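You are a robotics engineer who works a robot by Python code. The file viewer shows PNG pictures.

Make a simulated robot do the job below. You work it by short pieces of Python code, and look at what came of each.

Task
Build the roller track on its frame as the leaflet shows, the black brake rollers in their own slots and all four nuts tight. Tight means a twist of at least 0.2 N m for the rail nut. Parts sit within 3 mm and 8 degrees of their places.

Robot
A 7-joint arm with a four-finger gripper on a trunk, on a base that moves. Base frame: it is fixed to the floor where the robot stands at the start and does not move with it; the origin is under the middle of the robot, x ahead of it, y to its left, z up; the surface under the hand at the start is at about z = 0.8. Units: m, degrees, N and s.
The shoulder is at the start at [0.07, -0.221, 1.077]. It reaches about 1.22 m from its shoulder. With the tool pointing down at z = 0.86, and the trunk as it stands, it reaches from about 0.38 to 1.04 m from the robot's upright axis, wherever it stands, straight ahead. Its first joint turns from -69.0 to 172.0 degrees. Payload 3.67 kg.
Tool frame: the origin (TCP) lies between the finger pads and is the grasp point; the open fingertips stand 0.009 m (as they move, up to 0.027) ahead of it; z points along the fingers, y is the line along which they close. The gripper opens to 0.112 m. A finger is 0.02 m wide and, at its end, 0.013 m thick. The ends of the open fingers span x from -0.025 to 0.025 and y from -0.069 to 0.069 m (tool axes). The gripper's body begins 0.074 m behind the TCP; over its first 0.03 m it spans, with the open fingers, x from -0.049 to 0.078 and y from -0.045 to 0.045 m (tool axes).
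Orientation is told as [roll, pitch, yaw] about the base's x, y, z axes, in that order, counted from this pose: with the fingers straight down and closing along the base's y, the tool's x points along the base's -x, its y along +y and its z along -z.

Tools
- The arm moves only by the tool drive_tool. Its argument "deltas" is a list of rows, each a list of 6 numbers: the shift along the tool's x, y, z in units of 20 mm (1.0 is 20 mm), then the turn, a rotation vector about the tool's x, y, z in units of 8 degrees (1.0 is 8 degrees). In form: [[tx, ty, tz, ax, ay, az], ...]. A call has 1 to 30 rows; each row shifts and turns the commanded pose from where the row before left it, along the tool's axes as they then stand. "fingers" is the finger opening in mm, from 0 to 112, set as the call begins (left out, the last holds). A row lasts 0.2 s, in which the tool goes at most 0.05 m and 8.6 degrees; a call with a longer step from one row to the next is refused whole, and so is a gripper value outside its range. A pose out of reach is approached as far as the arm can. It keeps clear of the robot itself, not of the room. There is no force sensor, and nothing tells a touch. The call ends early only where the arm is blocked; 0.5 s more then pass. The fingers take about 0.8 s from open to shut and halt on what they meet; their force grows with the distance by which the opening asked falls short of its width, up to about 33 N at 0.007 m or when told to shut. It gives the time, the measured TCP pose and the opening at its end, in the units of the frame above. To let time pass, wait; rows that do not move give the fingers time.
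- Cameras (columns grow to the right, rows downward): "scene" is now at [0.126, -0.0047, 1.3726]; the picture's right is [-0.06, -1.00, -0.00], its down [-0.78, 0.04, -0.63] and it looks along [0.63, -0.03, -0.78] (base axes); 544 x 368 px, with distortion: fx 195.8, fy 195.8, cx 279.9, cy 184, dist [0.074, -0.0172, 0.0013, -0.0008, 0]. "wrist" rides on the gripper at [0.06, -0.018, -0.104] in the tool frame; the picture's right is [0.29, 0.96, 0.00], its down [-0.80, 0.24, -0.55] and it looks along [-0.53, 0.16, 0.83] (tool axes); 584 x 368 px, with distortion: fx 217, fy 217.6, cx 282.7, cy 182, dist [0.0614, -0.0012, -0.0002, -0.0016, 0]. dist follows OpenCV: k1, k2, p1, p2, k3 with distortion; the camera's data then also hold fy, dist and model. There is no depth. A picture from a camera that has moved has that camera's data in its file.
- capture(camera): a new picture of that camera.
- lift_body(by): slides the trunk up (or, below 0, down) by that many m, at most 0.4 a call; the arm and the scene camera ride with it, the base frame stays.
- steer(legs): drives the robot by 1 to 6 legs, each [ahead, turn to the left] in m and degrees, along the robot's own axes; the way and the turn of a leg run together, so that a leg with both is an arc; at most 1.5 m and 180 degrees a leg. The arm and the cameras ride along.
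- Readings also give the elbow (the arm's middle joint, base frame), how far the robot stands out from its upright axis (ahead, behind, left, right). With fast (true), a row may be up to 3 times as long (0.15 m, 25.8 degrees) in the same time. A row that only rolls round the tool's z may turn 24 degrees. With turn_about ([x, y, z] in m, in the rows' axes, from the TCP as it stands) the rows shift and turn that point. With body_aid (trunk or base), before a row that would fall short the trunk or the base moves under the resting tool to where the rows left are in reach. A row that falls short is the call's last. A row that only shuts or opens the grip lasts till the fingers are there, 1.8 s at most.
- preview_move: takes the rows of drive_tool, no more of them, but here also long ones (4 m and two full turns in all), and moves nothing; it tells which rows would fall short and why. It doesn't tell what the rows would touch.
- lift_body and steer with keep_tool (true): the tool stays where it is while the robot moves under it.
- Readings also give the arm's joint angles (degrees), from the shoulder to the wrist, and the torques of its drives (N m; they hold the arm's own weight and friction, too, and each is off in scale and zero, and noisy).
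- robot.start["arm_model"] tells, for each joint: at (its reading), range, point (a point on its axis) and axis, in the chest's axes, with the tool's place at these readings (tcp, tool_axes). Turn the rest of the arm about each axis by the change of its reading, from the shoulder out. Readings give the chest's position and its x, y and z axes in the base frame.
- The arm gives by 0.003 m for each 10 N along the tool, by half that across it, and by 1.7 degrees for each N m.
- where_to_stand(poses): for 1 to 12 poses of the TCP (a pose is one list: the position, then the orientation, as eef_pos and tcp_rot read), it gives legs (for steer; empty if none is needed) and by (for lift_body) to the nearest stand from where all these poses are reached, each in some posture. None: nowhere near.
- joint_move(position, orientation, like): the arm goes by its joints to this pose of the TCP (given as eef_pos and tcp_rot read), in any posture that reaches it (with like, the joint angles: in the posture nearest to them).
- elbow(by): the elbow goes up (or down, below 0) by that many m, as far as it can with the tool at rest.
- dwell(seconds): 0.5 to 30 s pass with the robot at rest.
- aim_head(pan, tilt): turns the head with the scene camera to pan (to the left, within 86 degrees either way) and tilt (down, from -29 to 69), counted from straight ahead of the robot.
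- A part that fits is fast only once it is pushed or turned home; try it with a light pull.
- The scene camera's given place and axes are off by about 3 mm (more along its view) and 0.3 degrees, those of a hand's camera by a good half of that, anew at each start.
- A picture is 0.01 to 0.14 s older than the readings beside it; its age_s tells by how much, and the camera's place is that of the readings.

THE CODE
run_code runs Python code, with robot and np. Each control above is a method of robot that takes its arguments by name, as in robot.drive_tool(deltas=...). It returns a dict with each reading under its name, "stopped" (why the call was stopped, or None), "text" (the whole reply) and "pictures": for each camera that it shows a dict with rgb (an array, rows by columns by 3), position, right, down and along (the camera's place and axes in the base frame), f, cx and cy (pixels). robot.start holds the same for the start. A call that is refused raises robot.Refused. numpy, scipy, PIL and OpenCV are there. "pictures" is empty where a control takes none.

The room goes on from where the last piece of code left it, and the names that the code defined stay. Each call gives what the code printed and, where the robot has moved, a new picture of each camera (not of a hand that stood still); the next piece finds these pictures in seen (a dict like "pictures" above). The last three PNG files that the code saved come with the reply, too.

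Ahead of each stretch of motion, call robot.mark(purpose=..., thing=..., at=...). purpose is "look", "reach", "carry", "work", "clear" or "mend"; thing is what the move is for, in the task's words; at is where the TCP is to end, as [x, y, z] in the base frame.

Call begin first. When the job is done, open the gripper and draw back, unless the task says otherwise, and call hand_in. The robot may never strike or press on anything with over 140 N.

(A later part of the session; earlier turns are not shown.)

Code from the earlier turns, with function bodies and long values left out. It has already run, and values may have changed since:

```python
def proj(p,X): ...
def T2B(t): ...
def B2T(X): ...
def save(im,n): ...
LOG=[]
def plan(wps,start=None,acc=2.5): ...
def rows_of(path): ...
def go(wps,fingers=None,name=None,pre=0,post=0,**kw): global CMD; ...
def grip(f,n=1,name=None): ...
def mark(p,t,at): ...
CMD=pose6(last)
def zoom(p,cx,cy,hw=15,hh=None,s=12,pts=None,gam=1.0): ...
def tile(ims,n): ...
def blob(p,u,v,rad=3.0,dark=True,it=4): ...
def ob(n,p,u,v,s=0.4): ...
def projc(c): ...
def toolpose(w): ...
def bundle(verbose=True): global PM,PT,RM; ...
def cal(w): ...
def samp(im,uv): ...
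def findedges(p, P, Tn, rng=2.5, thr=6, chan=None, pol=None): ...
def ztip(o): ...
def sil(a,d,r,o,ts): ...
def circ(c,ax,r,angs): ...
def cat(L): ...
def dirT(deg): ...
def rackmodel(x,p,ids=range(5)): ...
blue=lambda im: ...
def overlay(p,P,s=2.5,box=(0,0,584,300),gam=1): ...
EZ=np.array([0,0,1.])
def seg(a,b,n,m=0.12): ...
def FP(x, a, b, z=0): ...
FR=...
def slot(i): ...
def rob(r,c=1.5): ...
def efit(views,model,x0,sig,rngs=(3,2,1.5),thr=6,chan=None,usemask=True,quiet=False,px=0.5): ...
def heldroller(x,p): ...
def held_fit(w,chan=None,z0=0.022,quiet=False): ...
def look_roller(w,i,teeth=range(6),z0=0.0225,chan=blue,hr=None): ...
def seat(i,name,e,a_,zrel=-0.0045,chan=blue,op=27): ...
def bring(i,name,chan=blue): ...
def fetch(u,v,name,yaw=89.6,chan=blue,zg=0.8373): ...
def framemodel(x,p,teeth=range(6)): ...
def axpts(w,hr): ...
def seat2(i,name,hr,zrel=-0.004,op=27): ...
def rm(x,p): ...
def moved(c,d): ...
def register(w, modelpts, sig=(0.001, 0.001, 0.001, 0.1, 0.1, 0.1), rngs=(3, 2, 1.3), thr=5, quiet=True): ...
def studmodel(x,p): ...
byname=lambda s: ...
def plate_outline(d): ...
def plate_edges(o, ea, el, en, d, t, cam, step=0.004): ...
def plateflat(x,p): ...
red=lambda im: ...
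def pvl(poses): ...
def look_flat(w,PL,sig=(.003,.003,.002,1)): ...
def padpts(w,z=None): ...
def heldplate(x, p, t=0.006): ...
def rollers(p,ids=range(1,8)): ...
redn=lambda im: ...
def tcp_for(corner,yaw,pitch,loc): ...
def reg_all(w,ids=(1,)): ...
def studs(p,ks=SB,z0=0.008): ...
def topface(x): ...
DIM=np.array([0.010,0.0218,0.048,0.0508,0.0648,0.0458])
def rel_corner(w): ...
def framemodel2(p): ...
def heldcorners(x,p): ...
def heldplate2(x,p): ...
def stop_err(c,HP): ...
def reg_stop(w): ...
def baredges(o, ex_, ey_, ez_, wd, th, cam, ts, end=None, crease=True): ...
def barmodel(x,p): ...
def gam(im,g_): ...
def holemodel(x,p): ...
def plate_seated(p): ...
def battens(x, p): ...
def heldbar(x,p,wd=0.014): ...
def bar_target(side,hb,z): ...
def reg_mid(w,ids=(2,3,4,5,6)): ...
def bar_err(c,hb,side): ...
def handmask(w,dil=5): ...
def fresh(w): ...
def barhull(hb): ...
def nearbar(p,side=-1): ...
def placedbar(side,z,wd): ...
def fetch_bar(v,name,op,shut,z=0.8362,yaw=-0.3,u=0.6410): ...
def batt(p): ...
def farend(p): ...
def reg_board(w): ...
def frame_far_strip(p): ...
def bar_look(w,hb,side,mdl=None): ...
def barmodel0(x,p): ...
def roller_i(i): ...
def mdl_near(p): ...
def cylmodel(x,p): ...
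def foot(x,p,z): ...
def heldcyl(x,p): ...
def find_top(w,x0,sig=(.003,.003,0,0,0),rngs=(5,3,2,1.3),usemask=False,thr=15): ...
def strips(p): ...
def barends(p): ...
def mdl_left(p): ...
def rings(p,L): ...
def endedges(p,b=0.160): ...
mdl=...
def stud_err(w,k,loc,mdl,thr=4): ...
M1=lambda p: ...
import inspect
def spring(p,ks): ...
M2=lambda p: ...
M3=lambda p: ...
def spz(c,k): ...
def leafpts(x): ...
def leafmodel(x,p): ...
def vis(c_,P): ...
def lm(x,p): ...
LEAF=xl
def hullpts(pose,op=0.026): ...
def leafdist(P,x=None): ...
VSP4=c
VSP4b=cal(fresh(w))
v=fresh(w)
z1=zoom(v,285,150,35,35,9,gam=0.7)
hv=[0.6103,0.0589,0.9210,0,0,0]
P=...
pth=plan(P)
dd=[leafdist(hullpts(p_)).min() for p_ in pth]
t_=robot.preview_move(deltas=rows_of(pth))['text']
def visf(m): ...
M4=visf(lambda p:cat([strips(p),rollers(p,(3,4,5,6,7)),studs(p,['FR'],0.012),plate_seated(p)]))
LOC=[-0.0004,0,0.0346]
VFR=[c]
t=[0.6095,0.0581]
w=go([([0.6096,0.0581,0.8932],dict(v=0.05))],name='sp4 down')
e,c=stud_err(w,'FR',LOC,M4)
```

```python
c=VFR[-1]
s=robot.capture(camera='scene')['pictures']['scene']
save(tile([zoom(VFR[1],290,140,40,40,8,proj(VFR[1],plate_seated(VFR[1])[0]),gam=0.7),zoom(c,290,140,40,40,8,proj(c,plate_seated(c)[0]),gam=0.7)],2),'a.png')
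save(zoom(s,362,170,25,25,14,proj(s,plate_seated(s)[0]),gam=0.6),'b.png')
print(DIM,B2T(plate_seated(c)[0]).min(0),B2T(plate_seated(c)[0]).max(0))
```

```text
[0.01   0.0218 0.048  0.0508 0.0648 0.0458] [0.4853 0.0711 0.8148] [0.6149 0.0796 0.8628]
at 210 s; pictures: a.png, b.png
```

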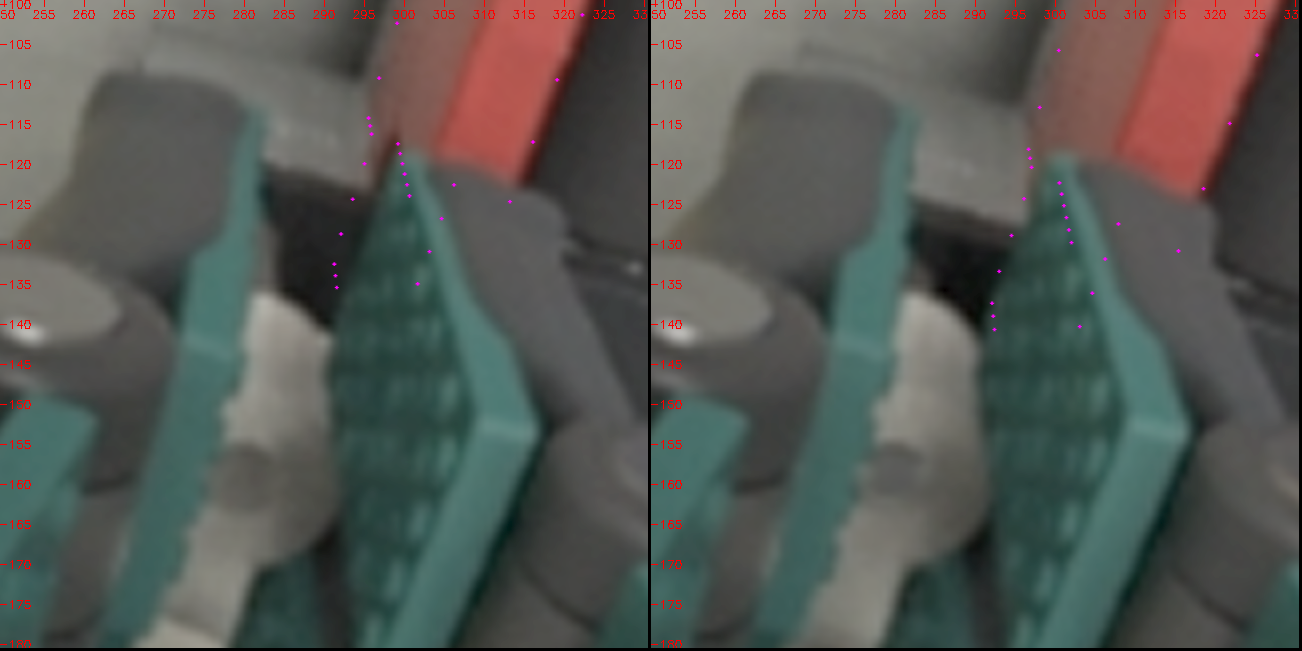

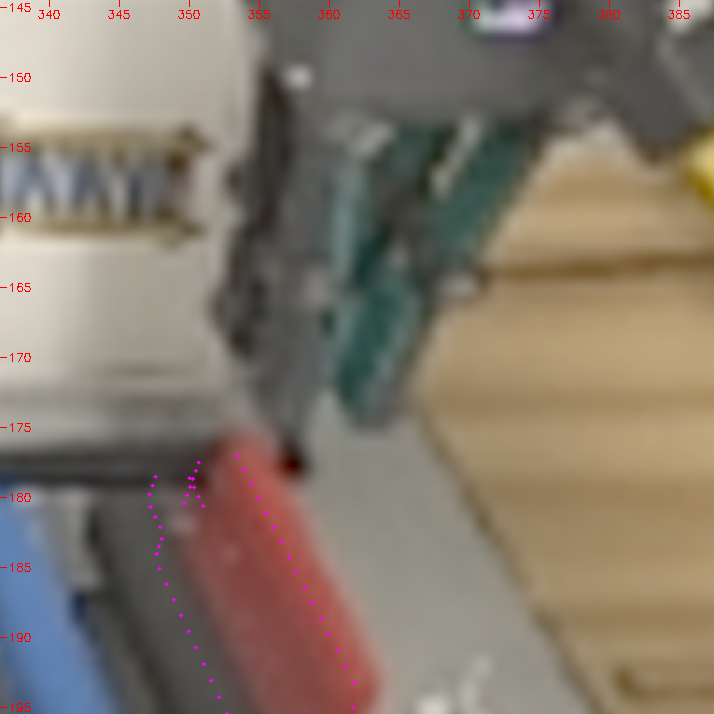

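```python
mark("mend","fourth white spacer",(0.6096,0.0581,0.9012))
w=go([([0.6096,0.0581,0.9012],dict(v=0.04))],name='sp4 unload')
mark("clear","fourth white spacer",CMD)
w=grip(30,name='sp4 open')
c,d=register(fresh(w),M4);VFR.append(c)
save(zoom(c,285,140,45,45,9,proj(c,spring(c,['FR'])[0]),gam=0.7),'a.png')
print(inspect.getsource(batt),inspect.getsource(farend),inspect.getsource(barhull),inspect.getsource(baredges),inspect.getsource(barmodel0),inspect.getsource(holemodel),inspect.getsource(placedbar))
for l in LOG: 
    if l['name'] and 'strip' in l['name']: print(l['name'],np.round(l['cmd'],4),np.round(B2T(l['tcp']),4),l['opening'])
```

```text
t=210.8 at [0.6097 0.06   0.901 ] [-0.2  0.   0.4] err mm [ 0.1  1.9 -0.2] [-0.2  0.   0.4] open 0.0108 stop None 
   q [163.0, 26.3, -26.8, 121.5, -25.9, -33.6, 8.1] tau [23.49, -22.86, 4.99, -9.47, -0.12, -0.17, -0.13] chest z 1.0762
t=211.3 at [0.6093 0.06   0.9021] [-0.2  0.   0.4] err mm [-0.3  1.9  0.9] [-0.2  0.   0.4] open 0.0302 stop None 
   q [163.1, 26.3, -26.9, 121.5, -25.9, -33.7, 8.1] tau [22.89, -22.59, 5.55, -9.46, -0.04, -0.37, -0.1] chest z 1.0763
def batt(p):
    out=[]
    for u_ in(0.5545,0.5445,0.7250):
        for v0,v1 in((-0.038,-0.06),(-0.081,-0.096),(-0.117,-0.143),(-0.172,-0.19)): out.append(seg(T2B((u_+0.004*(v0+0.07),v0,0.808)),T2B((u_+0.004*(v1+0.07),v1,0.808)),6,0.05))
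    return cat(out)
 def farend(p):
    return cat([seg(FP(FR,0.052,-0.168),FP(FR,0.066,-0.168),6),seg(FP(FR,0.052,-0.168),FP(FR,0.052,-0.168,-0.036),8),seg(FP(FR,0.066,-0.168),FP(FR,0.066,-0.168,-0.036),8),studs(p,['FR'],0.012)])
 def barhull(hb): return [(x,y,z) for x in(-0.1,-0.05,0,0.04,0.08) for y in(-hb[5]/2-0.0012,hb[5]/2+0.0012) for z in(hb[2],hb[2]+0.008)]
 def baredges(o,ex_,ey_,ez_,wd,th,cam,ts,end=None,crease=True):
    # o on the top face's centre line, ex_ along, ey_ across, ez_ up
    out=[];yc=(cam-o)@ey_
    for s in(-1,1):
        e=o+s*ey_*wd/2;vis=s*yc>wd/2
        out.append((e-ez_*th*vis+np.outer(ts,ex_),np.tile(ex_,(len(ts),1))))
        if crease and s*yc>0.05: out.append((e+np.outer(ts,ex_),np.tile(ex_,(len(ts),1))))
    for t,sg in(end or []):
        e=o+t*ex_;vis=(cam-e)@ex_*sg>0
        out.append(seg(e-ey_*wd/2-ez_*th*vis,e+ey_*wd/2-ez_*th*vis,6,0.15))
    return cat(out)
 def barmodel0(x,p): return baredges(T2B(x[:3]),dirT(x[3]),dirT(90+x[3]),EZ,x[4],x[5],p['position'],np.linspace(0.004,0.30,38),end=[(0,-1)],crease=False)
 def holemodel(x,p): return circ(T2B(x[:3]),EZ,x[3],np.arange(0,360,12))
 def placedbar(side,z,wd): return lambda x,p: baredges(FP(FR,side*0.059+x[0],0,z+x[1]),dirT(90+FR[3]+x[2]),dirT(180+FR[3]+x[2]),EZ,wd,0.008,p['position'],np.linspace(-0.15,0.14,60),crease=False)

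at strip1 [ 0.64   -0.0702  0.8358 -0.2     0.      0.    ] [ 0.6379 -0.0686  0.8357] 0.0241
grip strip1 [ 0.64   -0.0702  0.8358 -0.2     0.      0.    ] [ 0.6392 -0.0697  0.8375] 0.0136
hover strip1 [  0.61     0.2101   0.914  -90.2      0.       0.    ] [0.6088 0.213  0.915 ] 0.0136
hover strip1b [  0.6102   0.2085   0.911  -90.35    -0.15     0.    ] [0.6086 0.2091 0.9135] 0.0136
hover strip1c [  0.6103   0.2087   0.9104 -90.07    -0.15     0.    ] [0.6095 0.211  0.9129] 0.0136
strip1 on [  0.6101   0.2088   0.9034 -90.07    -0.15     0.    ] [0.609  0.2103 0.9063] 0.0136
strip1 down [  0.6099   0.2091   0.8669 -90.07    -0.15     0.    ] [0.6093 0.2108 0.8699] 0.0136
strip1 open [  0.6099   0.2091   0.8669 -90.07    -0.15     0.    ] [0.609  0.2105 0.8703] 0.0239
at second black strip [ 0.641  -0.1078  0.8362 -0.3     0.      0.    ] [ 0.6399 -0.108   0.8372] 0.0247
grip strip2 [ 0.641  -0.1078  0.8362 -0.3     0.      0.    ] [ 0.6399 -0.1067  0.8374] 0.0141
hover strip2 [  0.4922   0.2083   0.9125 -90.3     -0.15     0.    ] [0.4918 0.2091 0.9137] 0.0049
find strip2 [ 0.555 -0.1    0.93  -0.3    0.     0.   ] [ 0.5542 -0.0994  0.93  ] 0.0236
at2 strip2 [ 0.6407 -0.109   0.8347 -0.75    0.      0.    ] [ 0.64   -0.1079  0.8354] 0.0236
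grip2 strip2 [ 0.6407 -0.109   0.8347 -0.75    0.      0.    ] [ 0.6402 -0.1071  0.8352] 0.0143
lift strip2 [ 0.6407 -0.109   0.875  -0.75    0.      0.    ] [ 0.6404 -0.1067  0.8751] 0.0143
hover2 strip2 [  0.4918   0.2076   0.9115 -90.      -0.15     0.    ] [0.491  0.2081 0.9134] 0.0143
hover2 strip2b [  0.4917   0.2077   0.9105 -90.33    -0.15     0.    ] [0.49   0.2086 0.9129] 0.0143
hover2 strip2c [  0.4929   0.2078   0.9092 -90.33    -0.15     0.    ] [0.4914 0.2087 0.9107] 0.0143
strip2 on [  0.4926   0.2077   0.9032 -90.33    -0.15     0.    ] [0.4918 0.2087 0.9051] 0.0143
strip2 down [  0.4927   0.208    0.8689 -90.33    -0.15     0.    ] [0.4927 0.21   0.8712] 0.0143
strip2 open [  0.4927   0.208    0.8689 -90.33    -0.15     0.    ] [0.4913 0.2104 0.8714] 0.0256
at 211 s; pictures: scene, wrist, a.png
```

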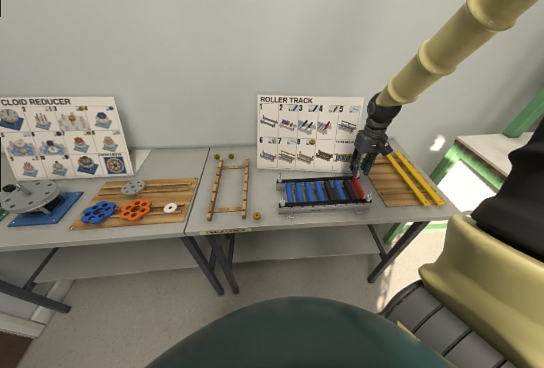

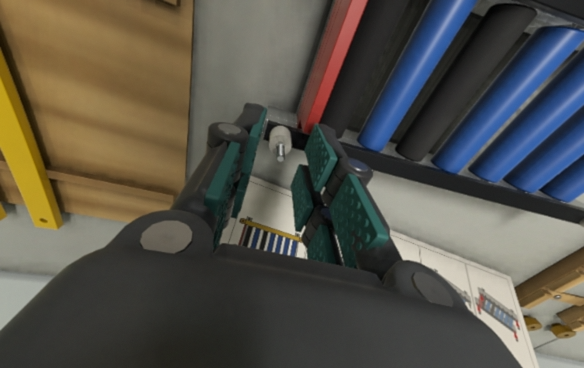

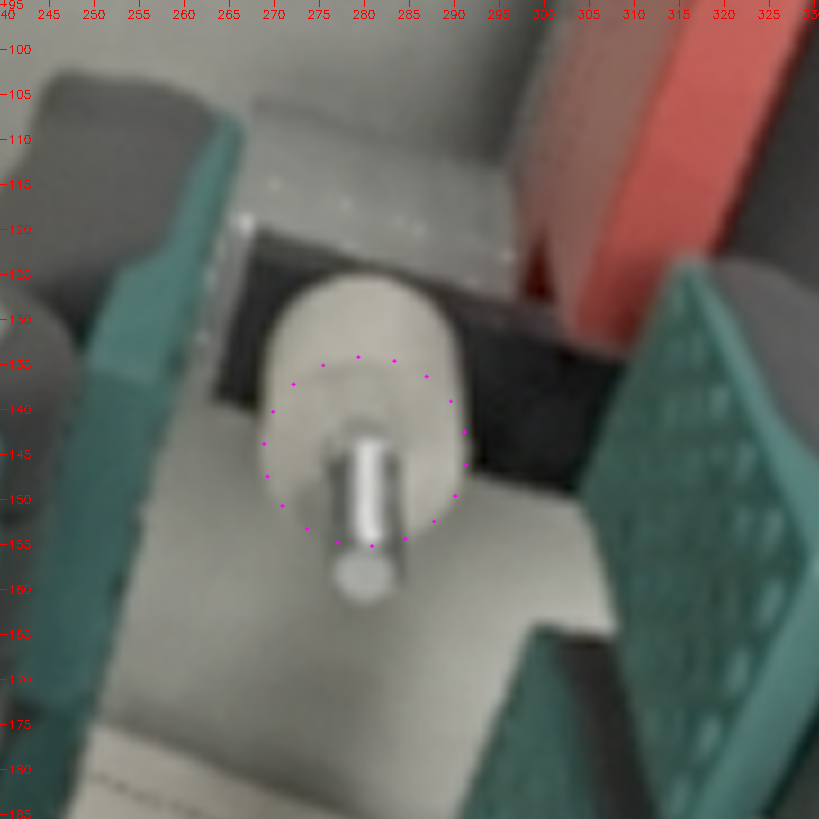

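```python
tgt=[0.6405,-0.1585,0.8338,-0.35,0,0]
mark("reach","first yellow rail",tgt)
P=[([CMD[0],CMD[1],0.930],dict(v=0.15,b=0.008)),([tgt[0],tgt[1]+0.01,0.915,-0.35],dict(b=0.04)),([tgt[0],tgt[1],0.858],dict(v=0.15,b=0.008)),(tgt,dict(v=0.05))]
pth=plan(P);print(np.round(pth[:,:3],4))
t_=robot.preview_move(deltas=rows_of(pth))['text'];assert 'every row' in t_,t_
w=go(P,fingers=33,name='at rail1')
c=cal(fresh(w))
hb0=np.array([0,0,0.0185,0,0,0.020])
hb,sd=efit([c],heldbar,hb0,[0,.003,.002,.5,.5,.0003],usemask=True,rngs=(5,3,2,1.3));print(hb,sd)
save(overlay(c,heldbar(hb,c)[0],2.5,gam=0.7),'a.png')
```

```text
[[ 0.6096  0.0581  0.9012]
 [ 0.6096  0.0581  0.9114]
 [ 0.6118  0.0436  0.9289]
 [ 0.6181  0.0014  0.9259]
 [ 0.6244 -0.0409  0.9228]
 [ 0.6308 -0.0833  0.9197]
 [ 0.6369 -0.1247  0.9154]
 [ 0.6403 -0.151   0.895 ]
 [ 0.6405 -0.1568  0.8674]
 [ 0.6405 -0.1585  0.8503]
 [ 0.6405 -0.1585  0.841 ]
 [ 0.6405 -0.1585  0.8338]]
t=214.0 at [ 0.6405 -0.1567  0.8338] [-0.1  0.1  0.5] err mm [-0.   1.8  0. ] [0.2 0.1 0.5] open 0.0326 stop None 
   q [156.2, 36.6, -42.4, 104.6, -13.0, -34.2, -22.0] tau [22.39, -32.61, 3.4, -9.79, 0.0, -0.27, -0.02] chest z 1.0779
  n [39] med px 0.11
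[ 0.      0.0018  0.0172  0.2428 -0.2089  0.0202] [0.     0.0002 0.0014 0.086  0.4043 0.0002]
at 214 s; pictures: scene, wrist, a.png
```

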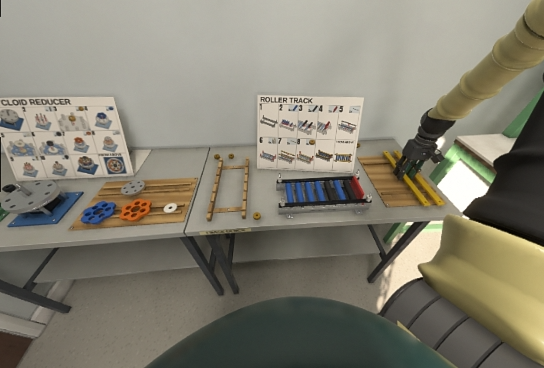

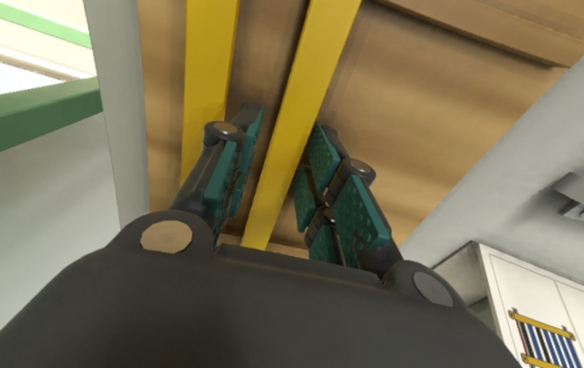

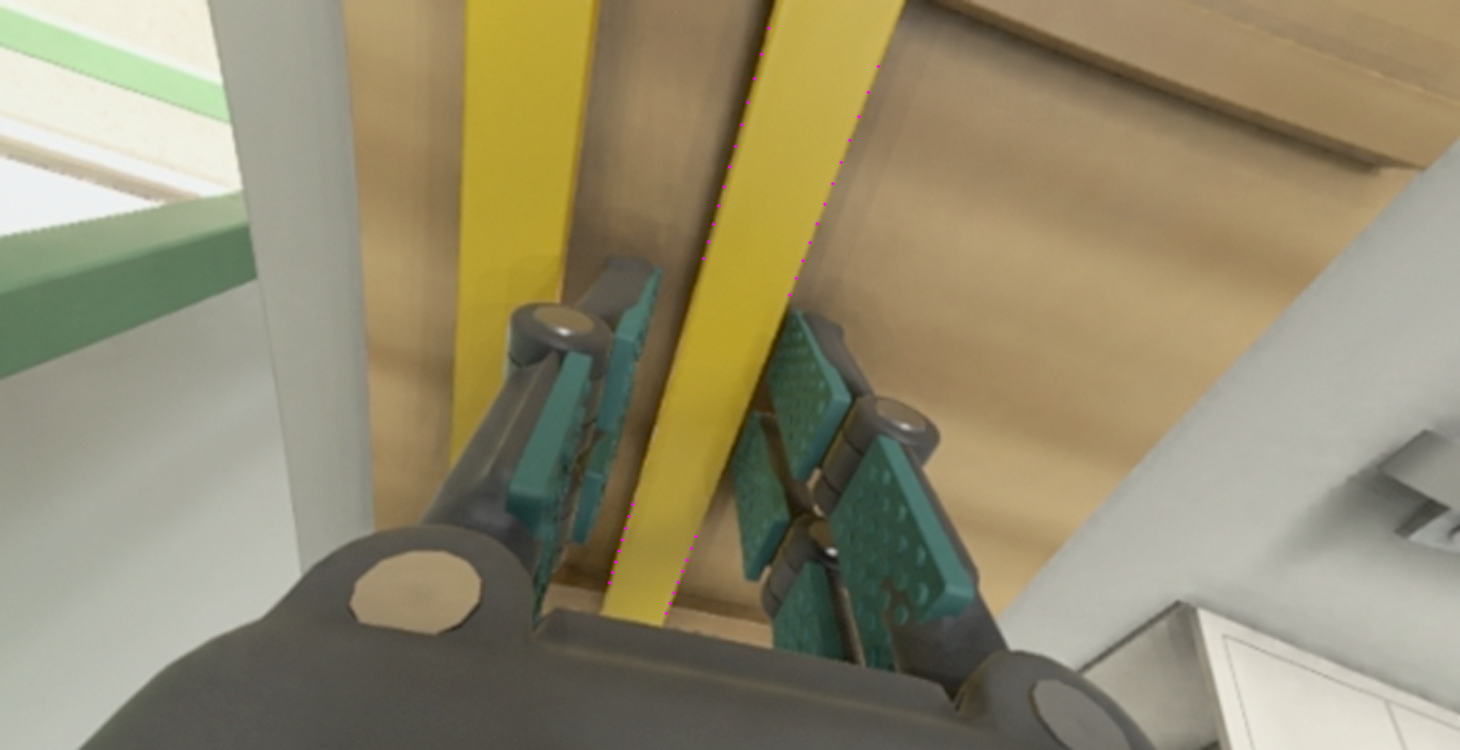

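```python
cpre,d=reg_board(w);print('pre',np.round(B2T(cpre['tcp']),4),d)
w=grip(0,name='grip rail1')
c,d=reg_board(w);print('post',np.round(B2T(c['tcp']),4),d)
mm=lambda p:cat([batt(p),farend(p)])
save(overlay(c,mm(c)[0],2.5,gam=0.7),'a.png')
hb,sd=efit([c],heldbar,[0,0,0.0178,0,0,0.020],[0,.002,.001,.5,.3,.0002],usemask=False,rngs=(3,2,1.3));print(hb,sd)
for c_ in VFR[:2]+[VSP4,VSP4b]:
    xh,sd=efit([c_],holemodel,[0.7898,-0.1583,0.8162,0.0034],[.003,.003,0,.0003],rngs=(4,2,1.3),thr=5,usemask=False);print(xh,sd)
save(tile([zoom(c_,*proj(c_,T2B(np.array([[0.7898,-0.1583,0.8162]])))[0],20,20,9,proj(c_,holemodel([0.7898,-0.1583,0.8162,0.0034],c_)[0])) for c_ in VFR[:2]+[VSP4]],3),'b.png')
```

```text
n [29] med px 0.18
pre [ 0.6395 -0.1565  0.8332] [-0.0003  0.0005 -0.0012  0.0224  0.0382  0.0662]
t=214.5 at [ 0.6386 -0.1581  0.8353] [-0.1  0.2  0.5] err mm [-1.9  0.4  1.5] [0.2 0.2 0.5] open 0.0201 stop None 
   q [156.4, 36.6, -42.5, 104.7, -13.0, -34.3, -22.1] tau [22.58, -32.62, 3.62, -9.67, -0.05, -0.32, -0.04] chest z 1.0779
  n [30] med px 0.24
post [ 0.639  -0.1572  0.8337] [ 0.0003  0.0004 -0.0014  0.02    0.0408  0.0306]
  n [35] med px 0.08
[ 0.     -0.0001  0.0173  0.1866 -0.0353  0.0201] [0.     0.0001 0.0008 0.0842 0.2823 0.0001]
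  n [30] med px 0.1
[ 0.7896 -0.1569  0.8162  0.0031] [0.0002 0.0002 0.     0.0001]
  n [30] med px 0.07
[ 0.7905 -0.1582  0.8162  0.0031] [0.0002 0.0002 0.     0.0001]
  n [22] med px 0.06
[ 0.7905 -0.1572  0.8162  0.0034] [0.0001 0.0001 0.     0.0001]
numpy/_core/fromnumeric.py:3860: RuntimeWarning: Mean of empty slice.
  return _methods._mean(a, axis=axis, dtype=dtype,
numpy/_core/_methods.py:144: RuntimeWarning: invalid value encountered in scalar divide
  ret = ret.dtype.type(ret / rcount)
  n [0] med px nan
[ 0.7898 -0.1583  0.8162  0.0034] [0.003  0.003  0.     0.0003]
at 215 s; pictures: scene, wrist, a.png, b.png
```

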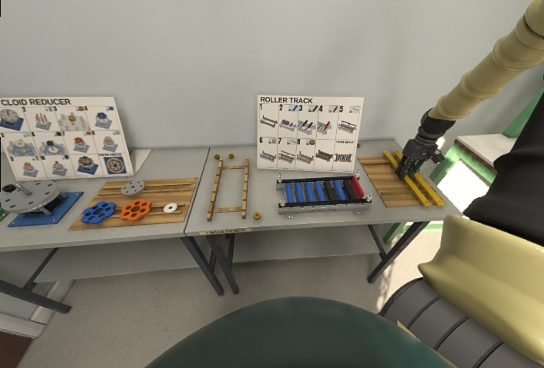

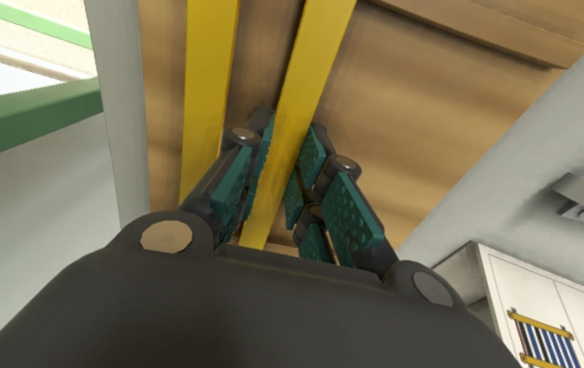

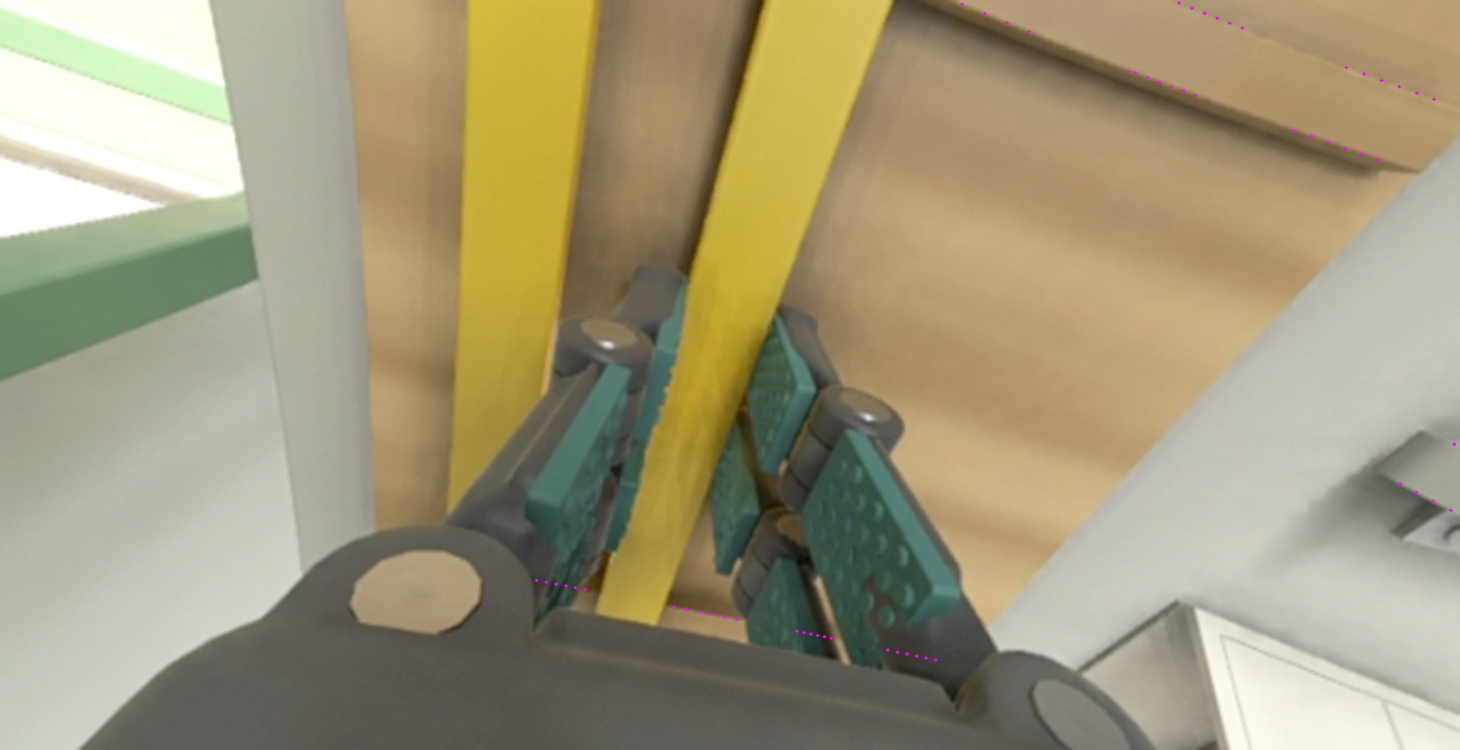

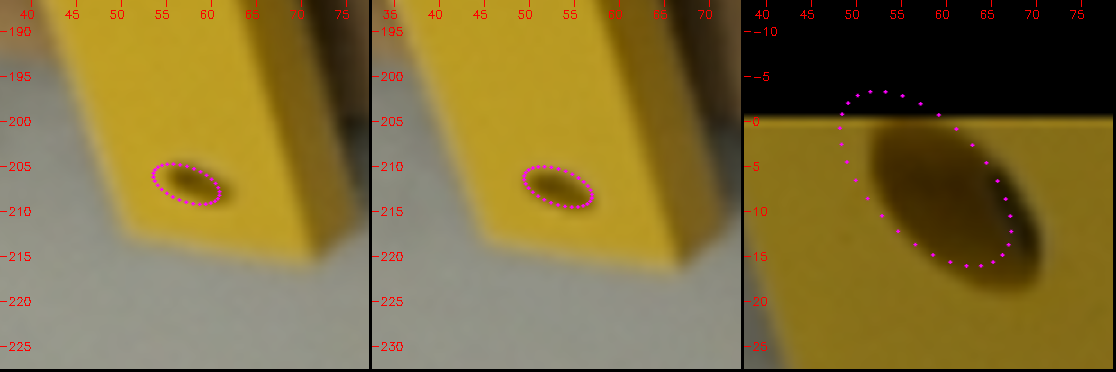

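```python
hb[0]=-0.0003;HB=hb.copy()
tg=bar_target(1,HB,0.9108)+[0.0003,-0.0020,0];print(tg)
mark("carry","first yellow rail",(tg[0],tg[1],0.887))
w=go([([CMD[0],CMD[1],0.845],dict(v=0.05,b=0.003)),([CMD[0],CMD[1],0.875],dict(v=0.15))],name='lift rail1')
assert w['opening']>0.017
c=cal(fresh(w));h2,sd=efit([c],heldbar,HB,[0,.002,.001,.5,.3,.0002],usemask=False,rngs=(3,2,1.3));print(h2,sd)
assert abs(h2[2]-HB[2])<0.002 and abs(h2[4])<0.7
P=[([CMD[0],CMD[1]+0.01,0.935],dict(b=0.03)),([0.59,-0.03,0.945,-40],dict(b=0.06)),([tg[0],tg[1],0.932,-90.15,-0.15],dict(v=0.2,b=0.012)),([*tg,-90.15,-0.15],dict(v=0.04))]
t_=robot.preview_move(deltas=rows_of(plan(P)))['text'];assert 'every row' in t_,t_
w=go(P,name='hover rail1')
M5=visf(lambda p:cat([strips(p),rollers(p),spring(p,['NL','NR']),studs(p,['NL','NR'],0.029),plate_seated(p)]))
er,c=bar_look(w,HB,1,M5);print(er)
save(overlay(c,np.vstack([M5(c)[0],heldbar(HB,c)[0]]),2.5,gam=0.7),'a.png')
```

```text
[0.6099 0.2077 0.9108]
t=215.8 at [ 0.6405 -0.1578  0.8758] [-0.1  0.2  0.5] err mm [0.  0.7 0.8] [0.2 0.2 0.5] open 0.0201 stop None 
   q [159.4, 34.2, -43.7, 104.6, -12.5, -37.8, -22.5] tau [21.79, -32.96, 3.65, -10.7, -0.03, -0.38, -0.03] chest z 1.0778
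  n [35] med px 0.11
[-0.0003 -0.0001  0.0172  0.2164 -0.1116  0.0201] [0.     0.0001 0.0008 0.0836 0.2819 0.0001]
t=220.0 at [0.6093 0.2088 0.9129] [-90.2   0.   -0.3] err mm [-0.7  1.   2.1] [-0.   0.2 -0.3] open 0.0201 stop None 
   q [147.7, -9.4, -30.4, 123.9, 39.1, -38.0, 55.2] tau [30.86, -1.86, -6.18, -9.27, -0.02, -0.18, -0.13] chest z 1.0778
  n [82] med px 0.25
held [-0.0003 -0.0004  0.0176  0.2009 -0.0307  0.02  ]
hole underside - stud tip mm: left [ 1.3 -1.1  3.9] right [ 0.6 -1.1  4.4] true-cmd [0.8 1.  2. ]
(array([ 0.0009, -0.0011,  0.0041]), np.float64(-0.12700243582348167), np.float64(-0.09645398149366634))
at 220 s; pictures: scene, wrist, a.png
```

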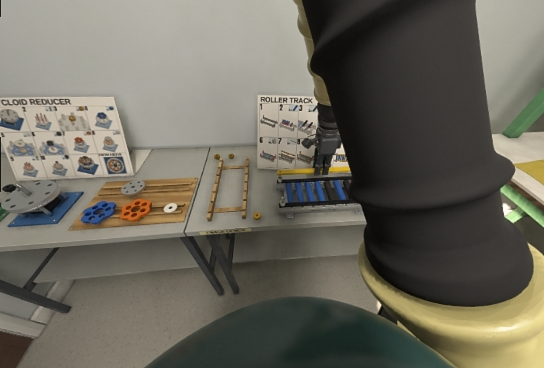

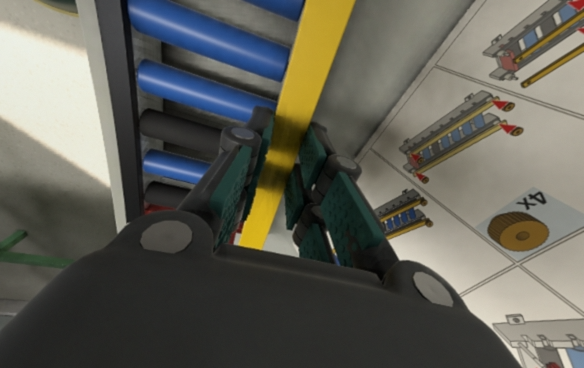

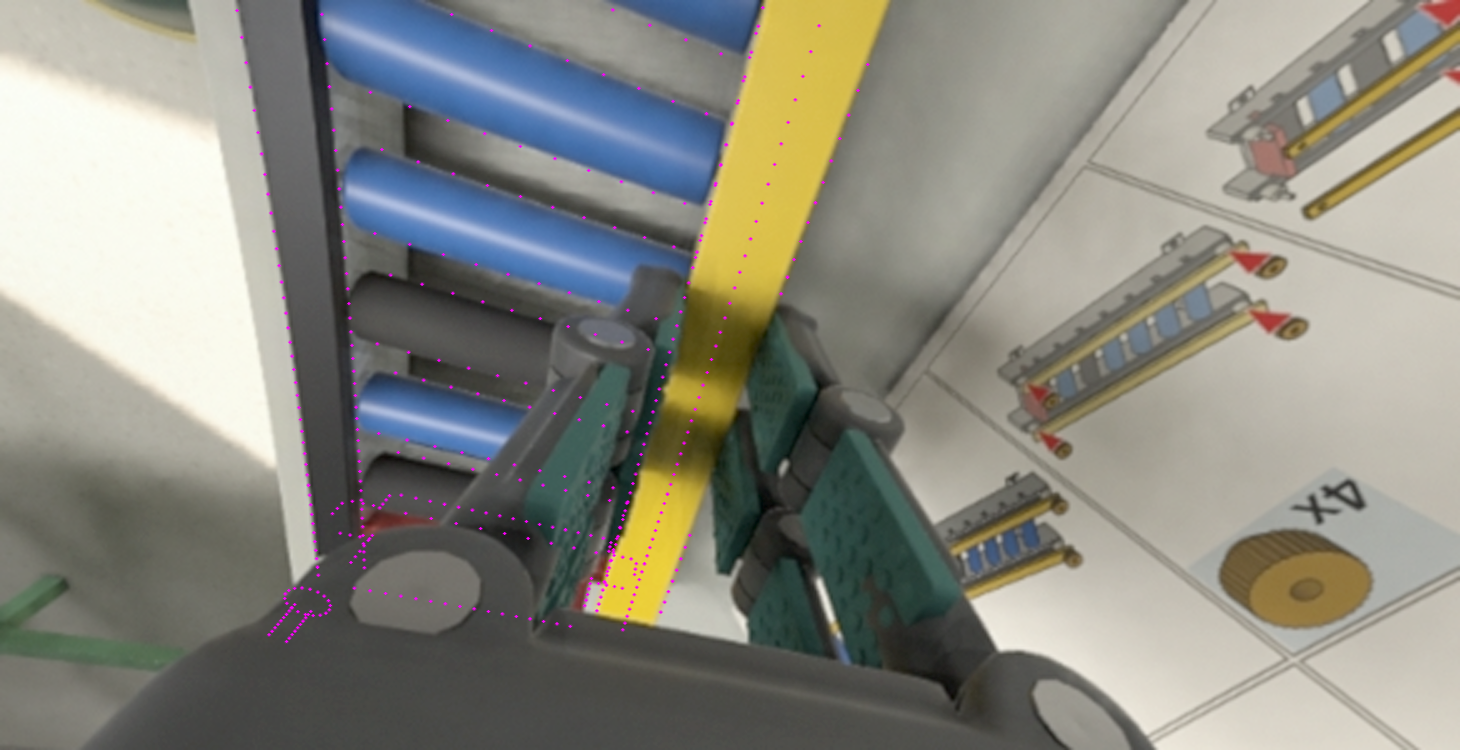

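```python
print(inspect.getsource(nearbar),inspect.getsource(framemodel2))
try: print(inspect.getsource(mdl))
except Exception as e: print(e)
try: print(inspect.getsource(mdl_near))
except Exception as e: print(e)
def rollerends(p,side):
    return cat([circ(FP(FR,side*0.0485,(4-i)*FR[6],-0.0085),dirT(FR[3]),0.012,np.arange(-90,91,15)) for i in range(1,8)])
def strip1(p,s): return baredges(FP(FR,s*0.059+0.0003,0,0.008),dirT(90+FR[3]),dirT(180+FR[3]),EZ,0.0139,0.008,p['position'],np.linspace(-0.16,0.155,64),crease=False)
for nm,m_ in (('nearstrip+rollers',lambda p:cat([strip1(p,-1),rollers(p)])),('+nearbar',lambda p:cat([strip1(p,-1),rollers(p),nearbar(p)])),('+leaflet',lambda p:cat([strip1(p,-1),rollers(p),nearbar(p),leafmodel(LEAF,p)]))):
    print(nm);er,c=bar_look(w,HB,1,visf(m_));print(er)
```

```text
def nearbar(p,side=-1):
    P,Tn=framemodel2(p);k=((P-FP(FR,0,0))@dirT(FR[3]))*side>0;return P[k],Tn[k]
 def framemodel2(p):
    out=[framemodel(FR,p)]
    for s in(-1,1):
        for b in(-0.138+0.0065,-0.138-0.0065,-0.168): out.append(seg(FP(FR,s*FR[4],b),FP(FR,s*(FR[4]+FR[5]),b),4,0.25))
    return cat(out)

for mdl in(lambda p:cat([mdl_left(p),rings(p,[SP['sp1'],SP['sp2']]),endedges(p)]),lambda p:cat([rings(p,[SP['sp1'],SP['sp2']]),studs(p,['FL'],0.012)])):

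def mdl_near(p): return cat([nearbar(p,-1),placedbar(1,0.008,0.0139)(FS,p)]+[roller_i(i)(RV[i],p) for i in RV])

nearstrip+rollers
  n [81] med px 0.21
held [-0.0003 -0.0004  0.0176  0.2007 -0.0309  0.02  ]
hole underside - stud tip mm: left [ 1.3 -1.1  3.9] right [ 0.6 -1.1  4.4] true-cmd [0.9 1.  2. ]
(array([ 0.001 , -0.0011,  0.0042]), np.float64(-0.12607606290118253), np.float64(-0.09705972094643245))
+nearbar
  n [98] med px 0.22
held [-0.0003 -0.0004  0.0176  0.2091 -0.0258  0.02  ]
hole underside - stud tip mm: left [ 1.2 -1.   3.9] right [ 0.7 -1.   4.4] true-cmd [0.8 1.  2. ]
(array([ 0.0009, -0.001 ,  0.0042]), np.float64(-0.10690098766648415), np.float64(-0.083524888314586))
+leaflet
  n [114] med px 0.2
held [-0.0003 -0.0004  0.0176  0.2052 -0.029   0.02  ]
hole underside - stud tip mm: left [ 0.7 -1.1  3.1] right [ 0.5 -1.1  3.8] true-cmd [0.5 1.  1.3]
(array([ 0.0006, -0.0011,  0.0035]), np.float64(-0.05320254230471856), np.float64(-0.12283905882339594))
at 220 s; pictures: none, as the robot has not moved
```

```python
M6=visf(lambda p:cat([strip1(p,-1),rollers(p),nearbar(p),leafmodel(LEAF,p)]))
w=go([([CMD[0]-0.0005,CMD[1]+0.0008,0.9088,-90.10,-0.15],dict(v=0.02))],name='hover rail1b')
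er,c=bar_look(w,HB,1,M6);print(er)
er,c=bar_look(w,HB,1,visf(lambda p:cat([strip1(p,-1),rollers(p),nearbar(p)])));print(er)
```

```text
t=220.5 at [0.6087 0.2088 0.9098] [-90.2  -0.1  -0.3] err mm [-0.8  0.2  1. ] [-0.1  0.1 -0.3] open 0.0201 stop None 
   q [147.6, -9.4, -30.2, 124.0, 39.2, -37.8, 55.1] tau [30.75, -2.03, -5.77, -9.02, -0.02, -0.22, -0.11] chest z 1.0778
  n [112] med px 0.21
held [-0.0003 -0.0004  0.0178  0.2325 -0.0513  0.0199]
hole underside - stud tip mm: left [ 0.2 -0.3  1.5] right [ 0.  -0.3  2.4] true-cmd [0.5 1.  1.8]
(array([ 0.0001, -0.0003,  0.002 ]), np.float64(-0.02554502142670277), np.float64(-0.17224640675352879))
  n [95] med px 0.21
held [-0.0003 -0.0004  0.0178  0.2287 -0.0557  0.0199]
hole underside - stud tip mm: left [ 0.5 -0.3  2.1] right [ 0.2 -0.3  2.8] true-cmd [0.7 0.9 2.3]
(array([ 0.0003, -0.0003,  0.0024]), np.float64(-0.06820728459202285), np.float64(-0.1439886491863502))
at 221 s; pictures: scene, wrist
```

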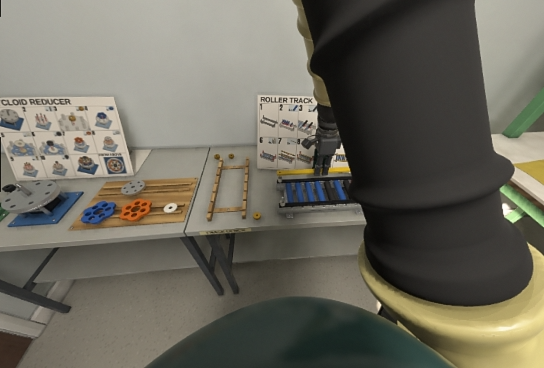

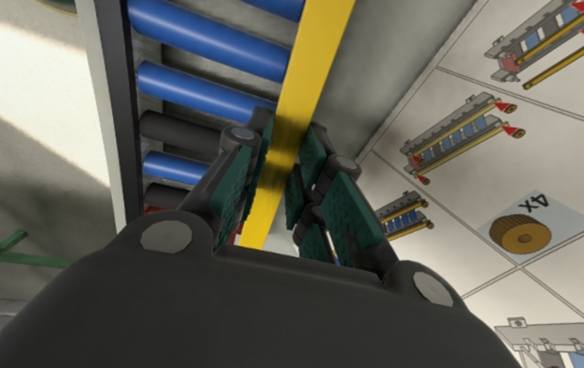

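```python
w=go([([CMD[0]-0.0001,CMD[1]+0.0001,0.9018],dict(v=0.015))],name='rail1 on')
er,c=bar_look(w,HB,1,M6);print(er)
```

```text
t=221.5 at [0.6095 0.2077 0.9033] [-90.2   0.1  -0.3] err mm [ 0.2 -1.   1.5] [-0.1  0.3 -0.3] open 0.0201 stop None 
   q [147.1, -8.8, -29.9, 124.1, 39.6, -36.9, 54.8] tau [30.99, -2.98, -6.71, -8.85, -0.21, -0.03, 0.0] chest z 1.0778
  n [107] med px 0.18
held [-0.0003 -0.0003  0.0178  0.2271 -0.041   0.0199]
hole underside - stud tip mm: left [ 0.4 -0.4 -5.8] right [ 0.3 -0.4 -5.7] true-cmd [0.9 0.7 1.1]
(array([ 0.0004, -0.0004, -0.0057]), np.float64(-0.018771955575165408), np.float64(-0.015781992566490082))
at 222 s; pictures: scene, wrist
```

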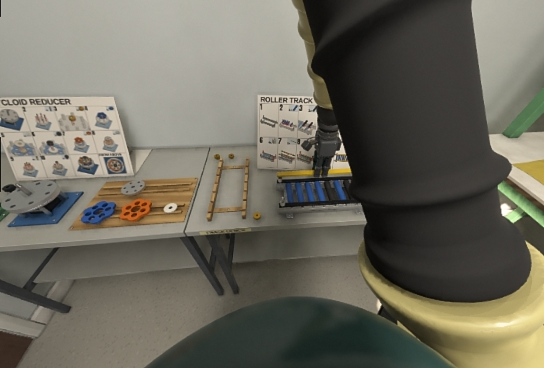

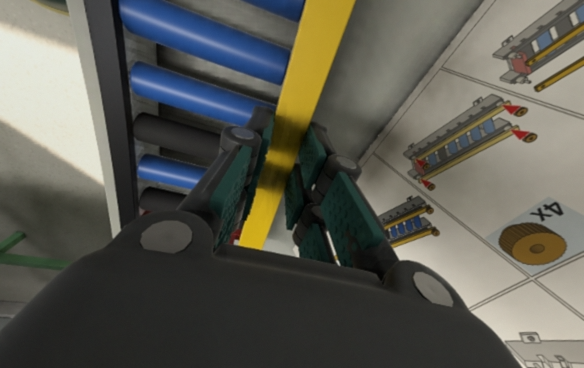

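```python
w=go([([CMD[0]-0.0002,CMD[1]+0.0002,0.8872],dict(v=0.04))],name='rail1 down')
er,c=bar_look(w,HB,1,M6);print(er)
assert er[0][2]<-0.018
mark("clear","first yellow rail",CMD)
w=grip(33,name='rail1 open')
c,d=register(fresh(w),M6)
print(efit([c],placedbar(1,0.034,0.020),[0,0,0],[.001,.002,.1],rngs=(3,2,1.3)))
```

```text
t=222.3 at [0.6098 0.2093 0.8901] [-90.2  -0.1  -0.2] err mm [0.7 0.5 2.9] [-0.1  0.  -0.2] open 0.0201 stop None 
   q [146.2, -8.0, -29.2, 124.3, 40.2, -35.2, 54.4] tau [29.36, -0.7, -4.0, -7.48, -0.2, -0.18, -0.34] chest z 1.0772
  n [100] med px 0.22
held [-0.0003 -0.0003  0.0178  0.2606 -0.0484  0.0199]
hole underside - stud tip mm: left [  0.3   0.2 -18.4] right [  0.3   0.2 -18. ] true-cmd [0.9 1.1 3.2]
(array([ 0.0003,  0.0002, -0.0182]), np.float64(-0.0106098421725476), np.float64(-0.08335246989311307))
t=223.1 at [0.6091 0.2097 0.8891] [-90.2   0.   -0.2] err mm [-0.1  0.9  1.9] [-0.1  0.2 -0.2] open 0.033 stop None 
   q [146.1, -7.8, -29.0, 124.4, 40.3, -34.9, 54.2] tau [30.78, -3.36, -5.74, -9.01, -0.12, -0.33, -0.07] chest z 1.0771
  n [66] med px 0.09
(array([ 0.0001,  0.0003, -0.0877]), array([0.0001, 0.0005, 0.0446]))
at 223 s; pictures: scene, wrist
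```

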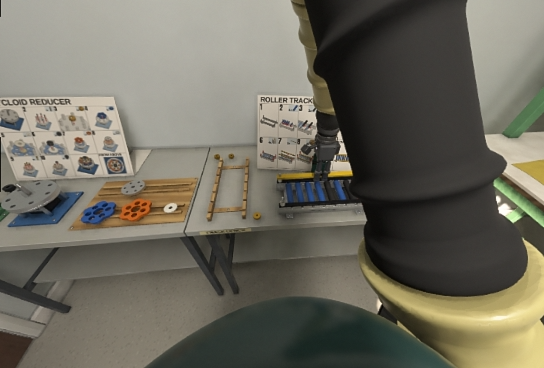

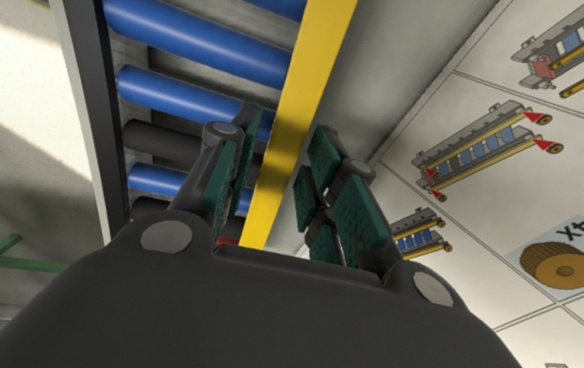

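```python
xb,sd=efit([cpre],barmodel0,[0.4772,-0.2067,0.8162,-0.35,0.020,0.008],[0,.002,0,.3,0,0],rngs=(4,2,1.3));print(xb,sd)
v2_=xb[1]+np.radians(xb[3])*(0.64-0.4772);print(v2_)
tgt=[0.6405,v2_-0.0012,0.8338,-0.6,0,0]
mark("reach","second yellow rail",tgt)
P=[([CMD[0],CMD[1],0.937],dict(v=0.15,b=0.015)),([0.60,0.0,0.94,-38],dict(b=0.06)),([tgt[0],tgt[1],0.90,tgt[3],0],dict(b=0.03)),([tgt[0],tgt[1],0.858],dict(v=0.15,b=0.008)),(tgt,dict(v=0.05))]
t_=robot.preview_move(deltas=rows_of(plan(P)))['text'];assert 'every row' in t_,t_
w=go(P,name='at rail2')
def batt2(p):
    out=[]
    for u_ in(0.5545,0.5445,0.7250):
        for v0,v1 in((-0.038,-0.096),(-0.10,-0.143),(-0.145,-0.19)): out.append(seg(T2B((u_+0.004*(v0+0.07),v0,0.808)),T2B((u_+0.004*(v1+0.07),v1,0.808)),10,0.05))
    return cat(out)
c,d=register(fresh(w),visf(batt2),quiet=False);print(np.round(B2T(c['tcp']),4),d)
hb,sd=efit([c],heldbar,hb0,[0,.003,.002,.5,.5,.0003],usemask=True,rngs=(5,3,2,1.3));print(hb,sd)
save(overlay(c,np.vstack([heldbar(hb,c)[0],batt2(c)[0]]),2.5,gam=0.7),'a.png')
```

```text
n [6] med px 0.06
[ 0.4772 -0.2053  0.8162 -0.2512  0.02    0.008 ] [0.     0.0005 0.     0.2381 0.     0.    ]
-0.20598593194308162
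t=227.6 at [ 0.6406 -0.207   0.8338] [-0.5 -0.1  0.1] err mm [0.1 0.1 0. ] [ 0.1 -0.1  0.1] open 0.033 stop None 
   q [156.0, 38.5, -45.8, 100.5, -10.2, -36.0, -27.7] tau [21.39, -34.26, 3.22, -10.68, -0.11, -0.3, -0.09] chest z 1.0771
  n [29] med px 0.11
[ 0.6386 -0.2073  0.833 ] [-0.0009  0.     -0.0013  0.0089  0.0449 -0.0373]
  n [40] med px 0.09
[ 0.      0.0014  0.0168 -0.0456 -0.15    0.0202] [0.     0.0002 0.0014 0.0832 0.4025 0.0002]
at 228 s; pictures: scene, wrist, a.png
```

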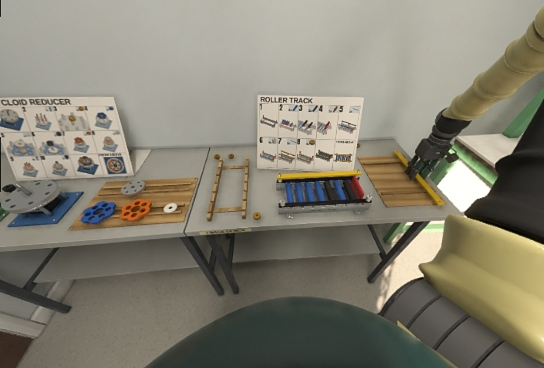

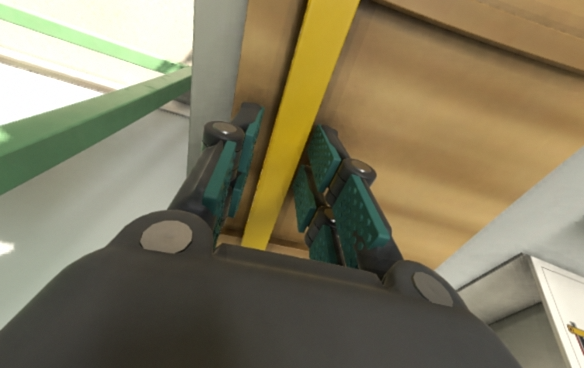

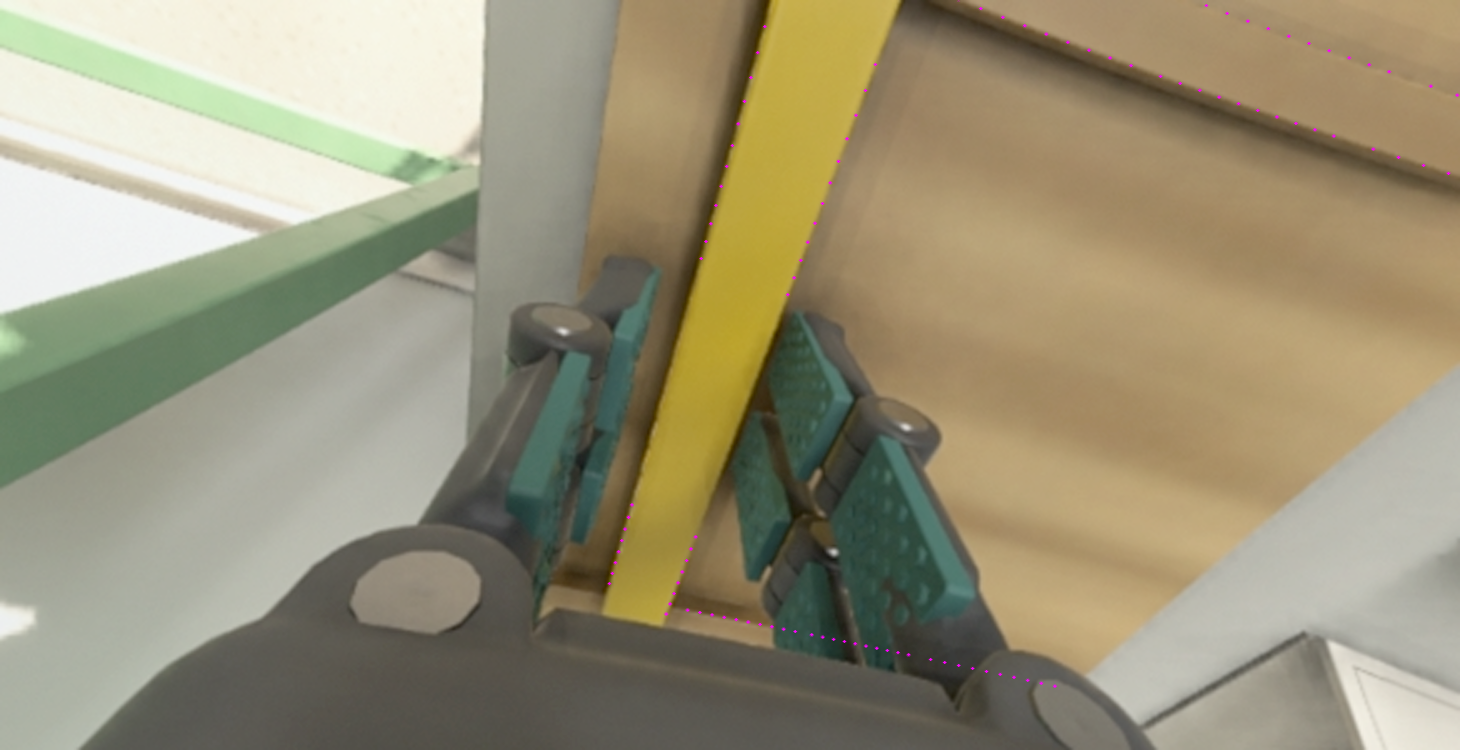

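```python
w=grip(0,name='grip rail2')
c,d=register(fresh(w),visf(batt2),quiet=False);tp=B2T(c['tcp']);print(np.round(tp,4),d)
hb,sd=efit([c],heldbar,[0,0,0.0175,0,0,0.020],[0,.002,.001,.5,.3,.0002],usemask=False,rngs=(3,2,1.3));print(hb,sd)
hb[0]=-(0.6393-tp[0]);HB=hb.copy();print(HB)
assert w['opening']>0.017 and abs(HB[0])<0.002
tg=bar_target(-1,HB,0.9102)+[0.0002,-0.0010,0];yw=-90.05+HB[3]-0.2;print(tg,yw)
mark("carry","second yellow rail",(tg[0],tg[1],0.887))
w=go([([CMD[0],CMD[1],0.845],dict(v=0.05,b=0.003)),([CMD[0],CMD[1],0.875],dict(v=0.15))],name='lift rail2')
assert w['opening']>0.017
c=cal(fresh(w));h2,sd=efit([c],heldbar,HB,[0,.002,.001,.5,.3,.0002],usemask=False,rngs=(3,2,1.3));print(h2,sd)
assert abs(h2[2]-HB[2])<0.002 and abs(h2[4])<0.7
P=[([CMD[0],CMD[1]+0.01,0.935],dict(b=0.03)),([0.57,-0.04,0.945,-40],dict(b=0.06)),([tg[0],tg[1],0.932,yw,-0.15],dict(v=0.2,b=0.012)),([*tg,yw,-0.15],dict(v=0.04))]
t_=robot.preview_move(deltas=rows_of(plan(P)))['text'];assert 'every row' in t_,t_
w=go(P,name='hover rail2')
def rail(p,s): return placedbar(s,0.034,0.020)([0.0001,0,0],p)
M7=visf(lambda p:cat([rail(p,1),rollers(p),leafmodel(LEAF,p)]))
er,c=bar_look(w,HB,-1,M7);print(er)
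save(overlay(c,np.vstack([M7(c)[0],heldbar(HB,c)[0],strip1(c,-1)[0],strip1(c,1)[0]]),2.5,gam=0.7),'a.png')
```

```text
t=228.1 at [ 0.641  -0.2066  0.834 ] [-0.5  0.   0.1] err mm [0.5 0.6 0.2] [0.1 0.  0.1] open 0.0198 stop None 
   q [156.0, 38.4, -45.7, 100.5, -10.1, -36.0, -27.7] tau [21.8, -35.08, 2.93, -10.3, -0.06, -0.23, -0.07] chest z 1.0768
  n [29] med px 0.09
[ 0.6393 -0.2069  0.8347] [-0.0006  0.      0.0003  0.0216  0.0291 -0.0081]
  n [35] med px 0.09
[ 0.     -0.      0.0167  0.219  -0.0083  0.0202] [0.     0.0001 0.0008 0.0849 0.2824 0.0001]
[-0.     -0.      0.0167  0.219  -0.0083  0.0202]
[0.4918 0.209  0.9102] -90.0310130365318
t=229.9 at [ 0.6396 -0.2071  0.8758] [-0.5  0.   0.1] err mm [-0.9  0.1  0.8] [0.1 0.  0.1] open 0.0198 stop None 
   q [158.8, 36.0, -47.0, 100.4, -9.7, -39.4, -28.0] tau [21.2, -35.27, 3.21, -11.17, -0.04, -0.31, -0.02] chest z 1.0768
  n [35] med px 0.1
[-0.     -0.0001  0.0166  0.2629 -0.0669  0.0202] [0.     0.0001 0.0008 0.0813 0.2801 0.0001]
t=233.5 at [0.4911 0.2113 0.9114] [-90.    0.    0.1] err mm [-0.8  2.4  1.2] [0.  0.2 0.1] open 0.0198 stop None 
   q [155.1, -12.9, -29.0, 139.4, 46.2, -32.0, 46.1] tau [25.33, 0.6, -4.84, -8.36, -0.07, -0.15, -0.12] chest z 1.0769
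  n [109] med px 0.16
held [-0.      0.0001  0.0167  0.1629  0.0044  0.0202]
hole underside - stud tip mm: left [0.5 1.1 3. ] right [0.8 1.1 3.3] true-cmd [0.5 2.1 1. ]
(array([0.0006, 0.0011, 0.0031]), np.float64(0.07240259965390221), np.float64(-0.060438224896258115))
at 233 s; pictures: scene, wrist, a.png
```

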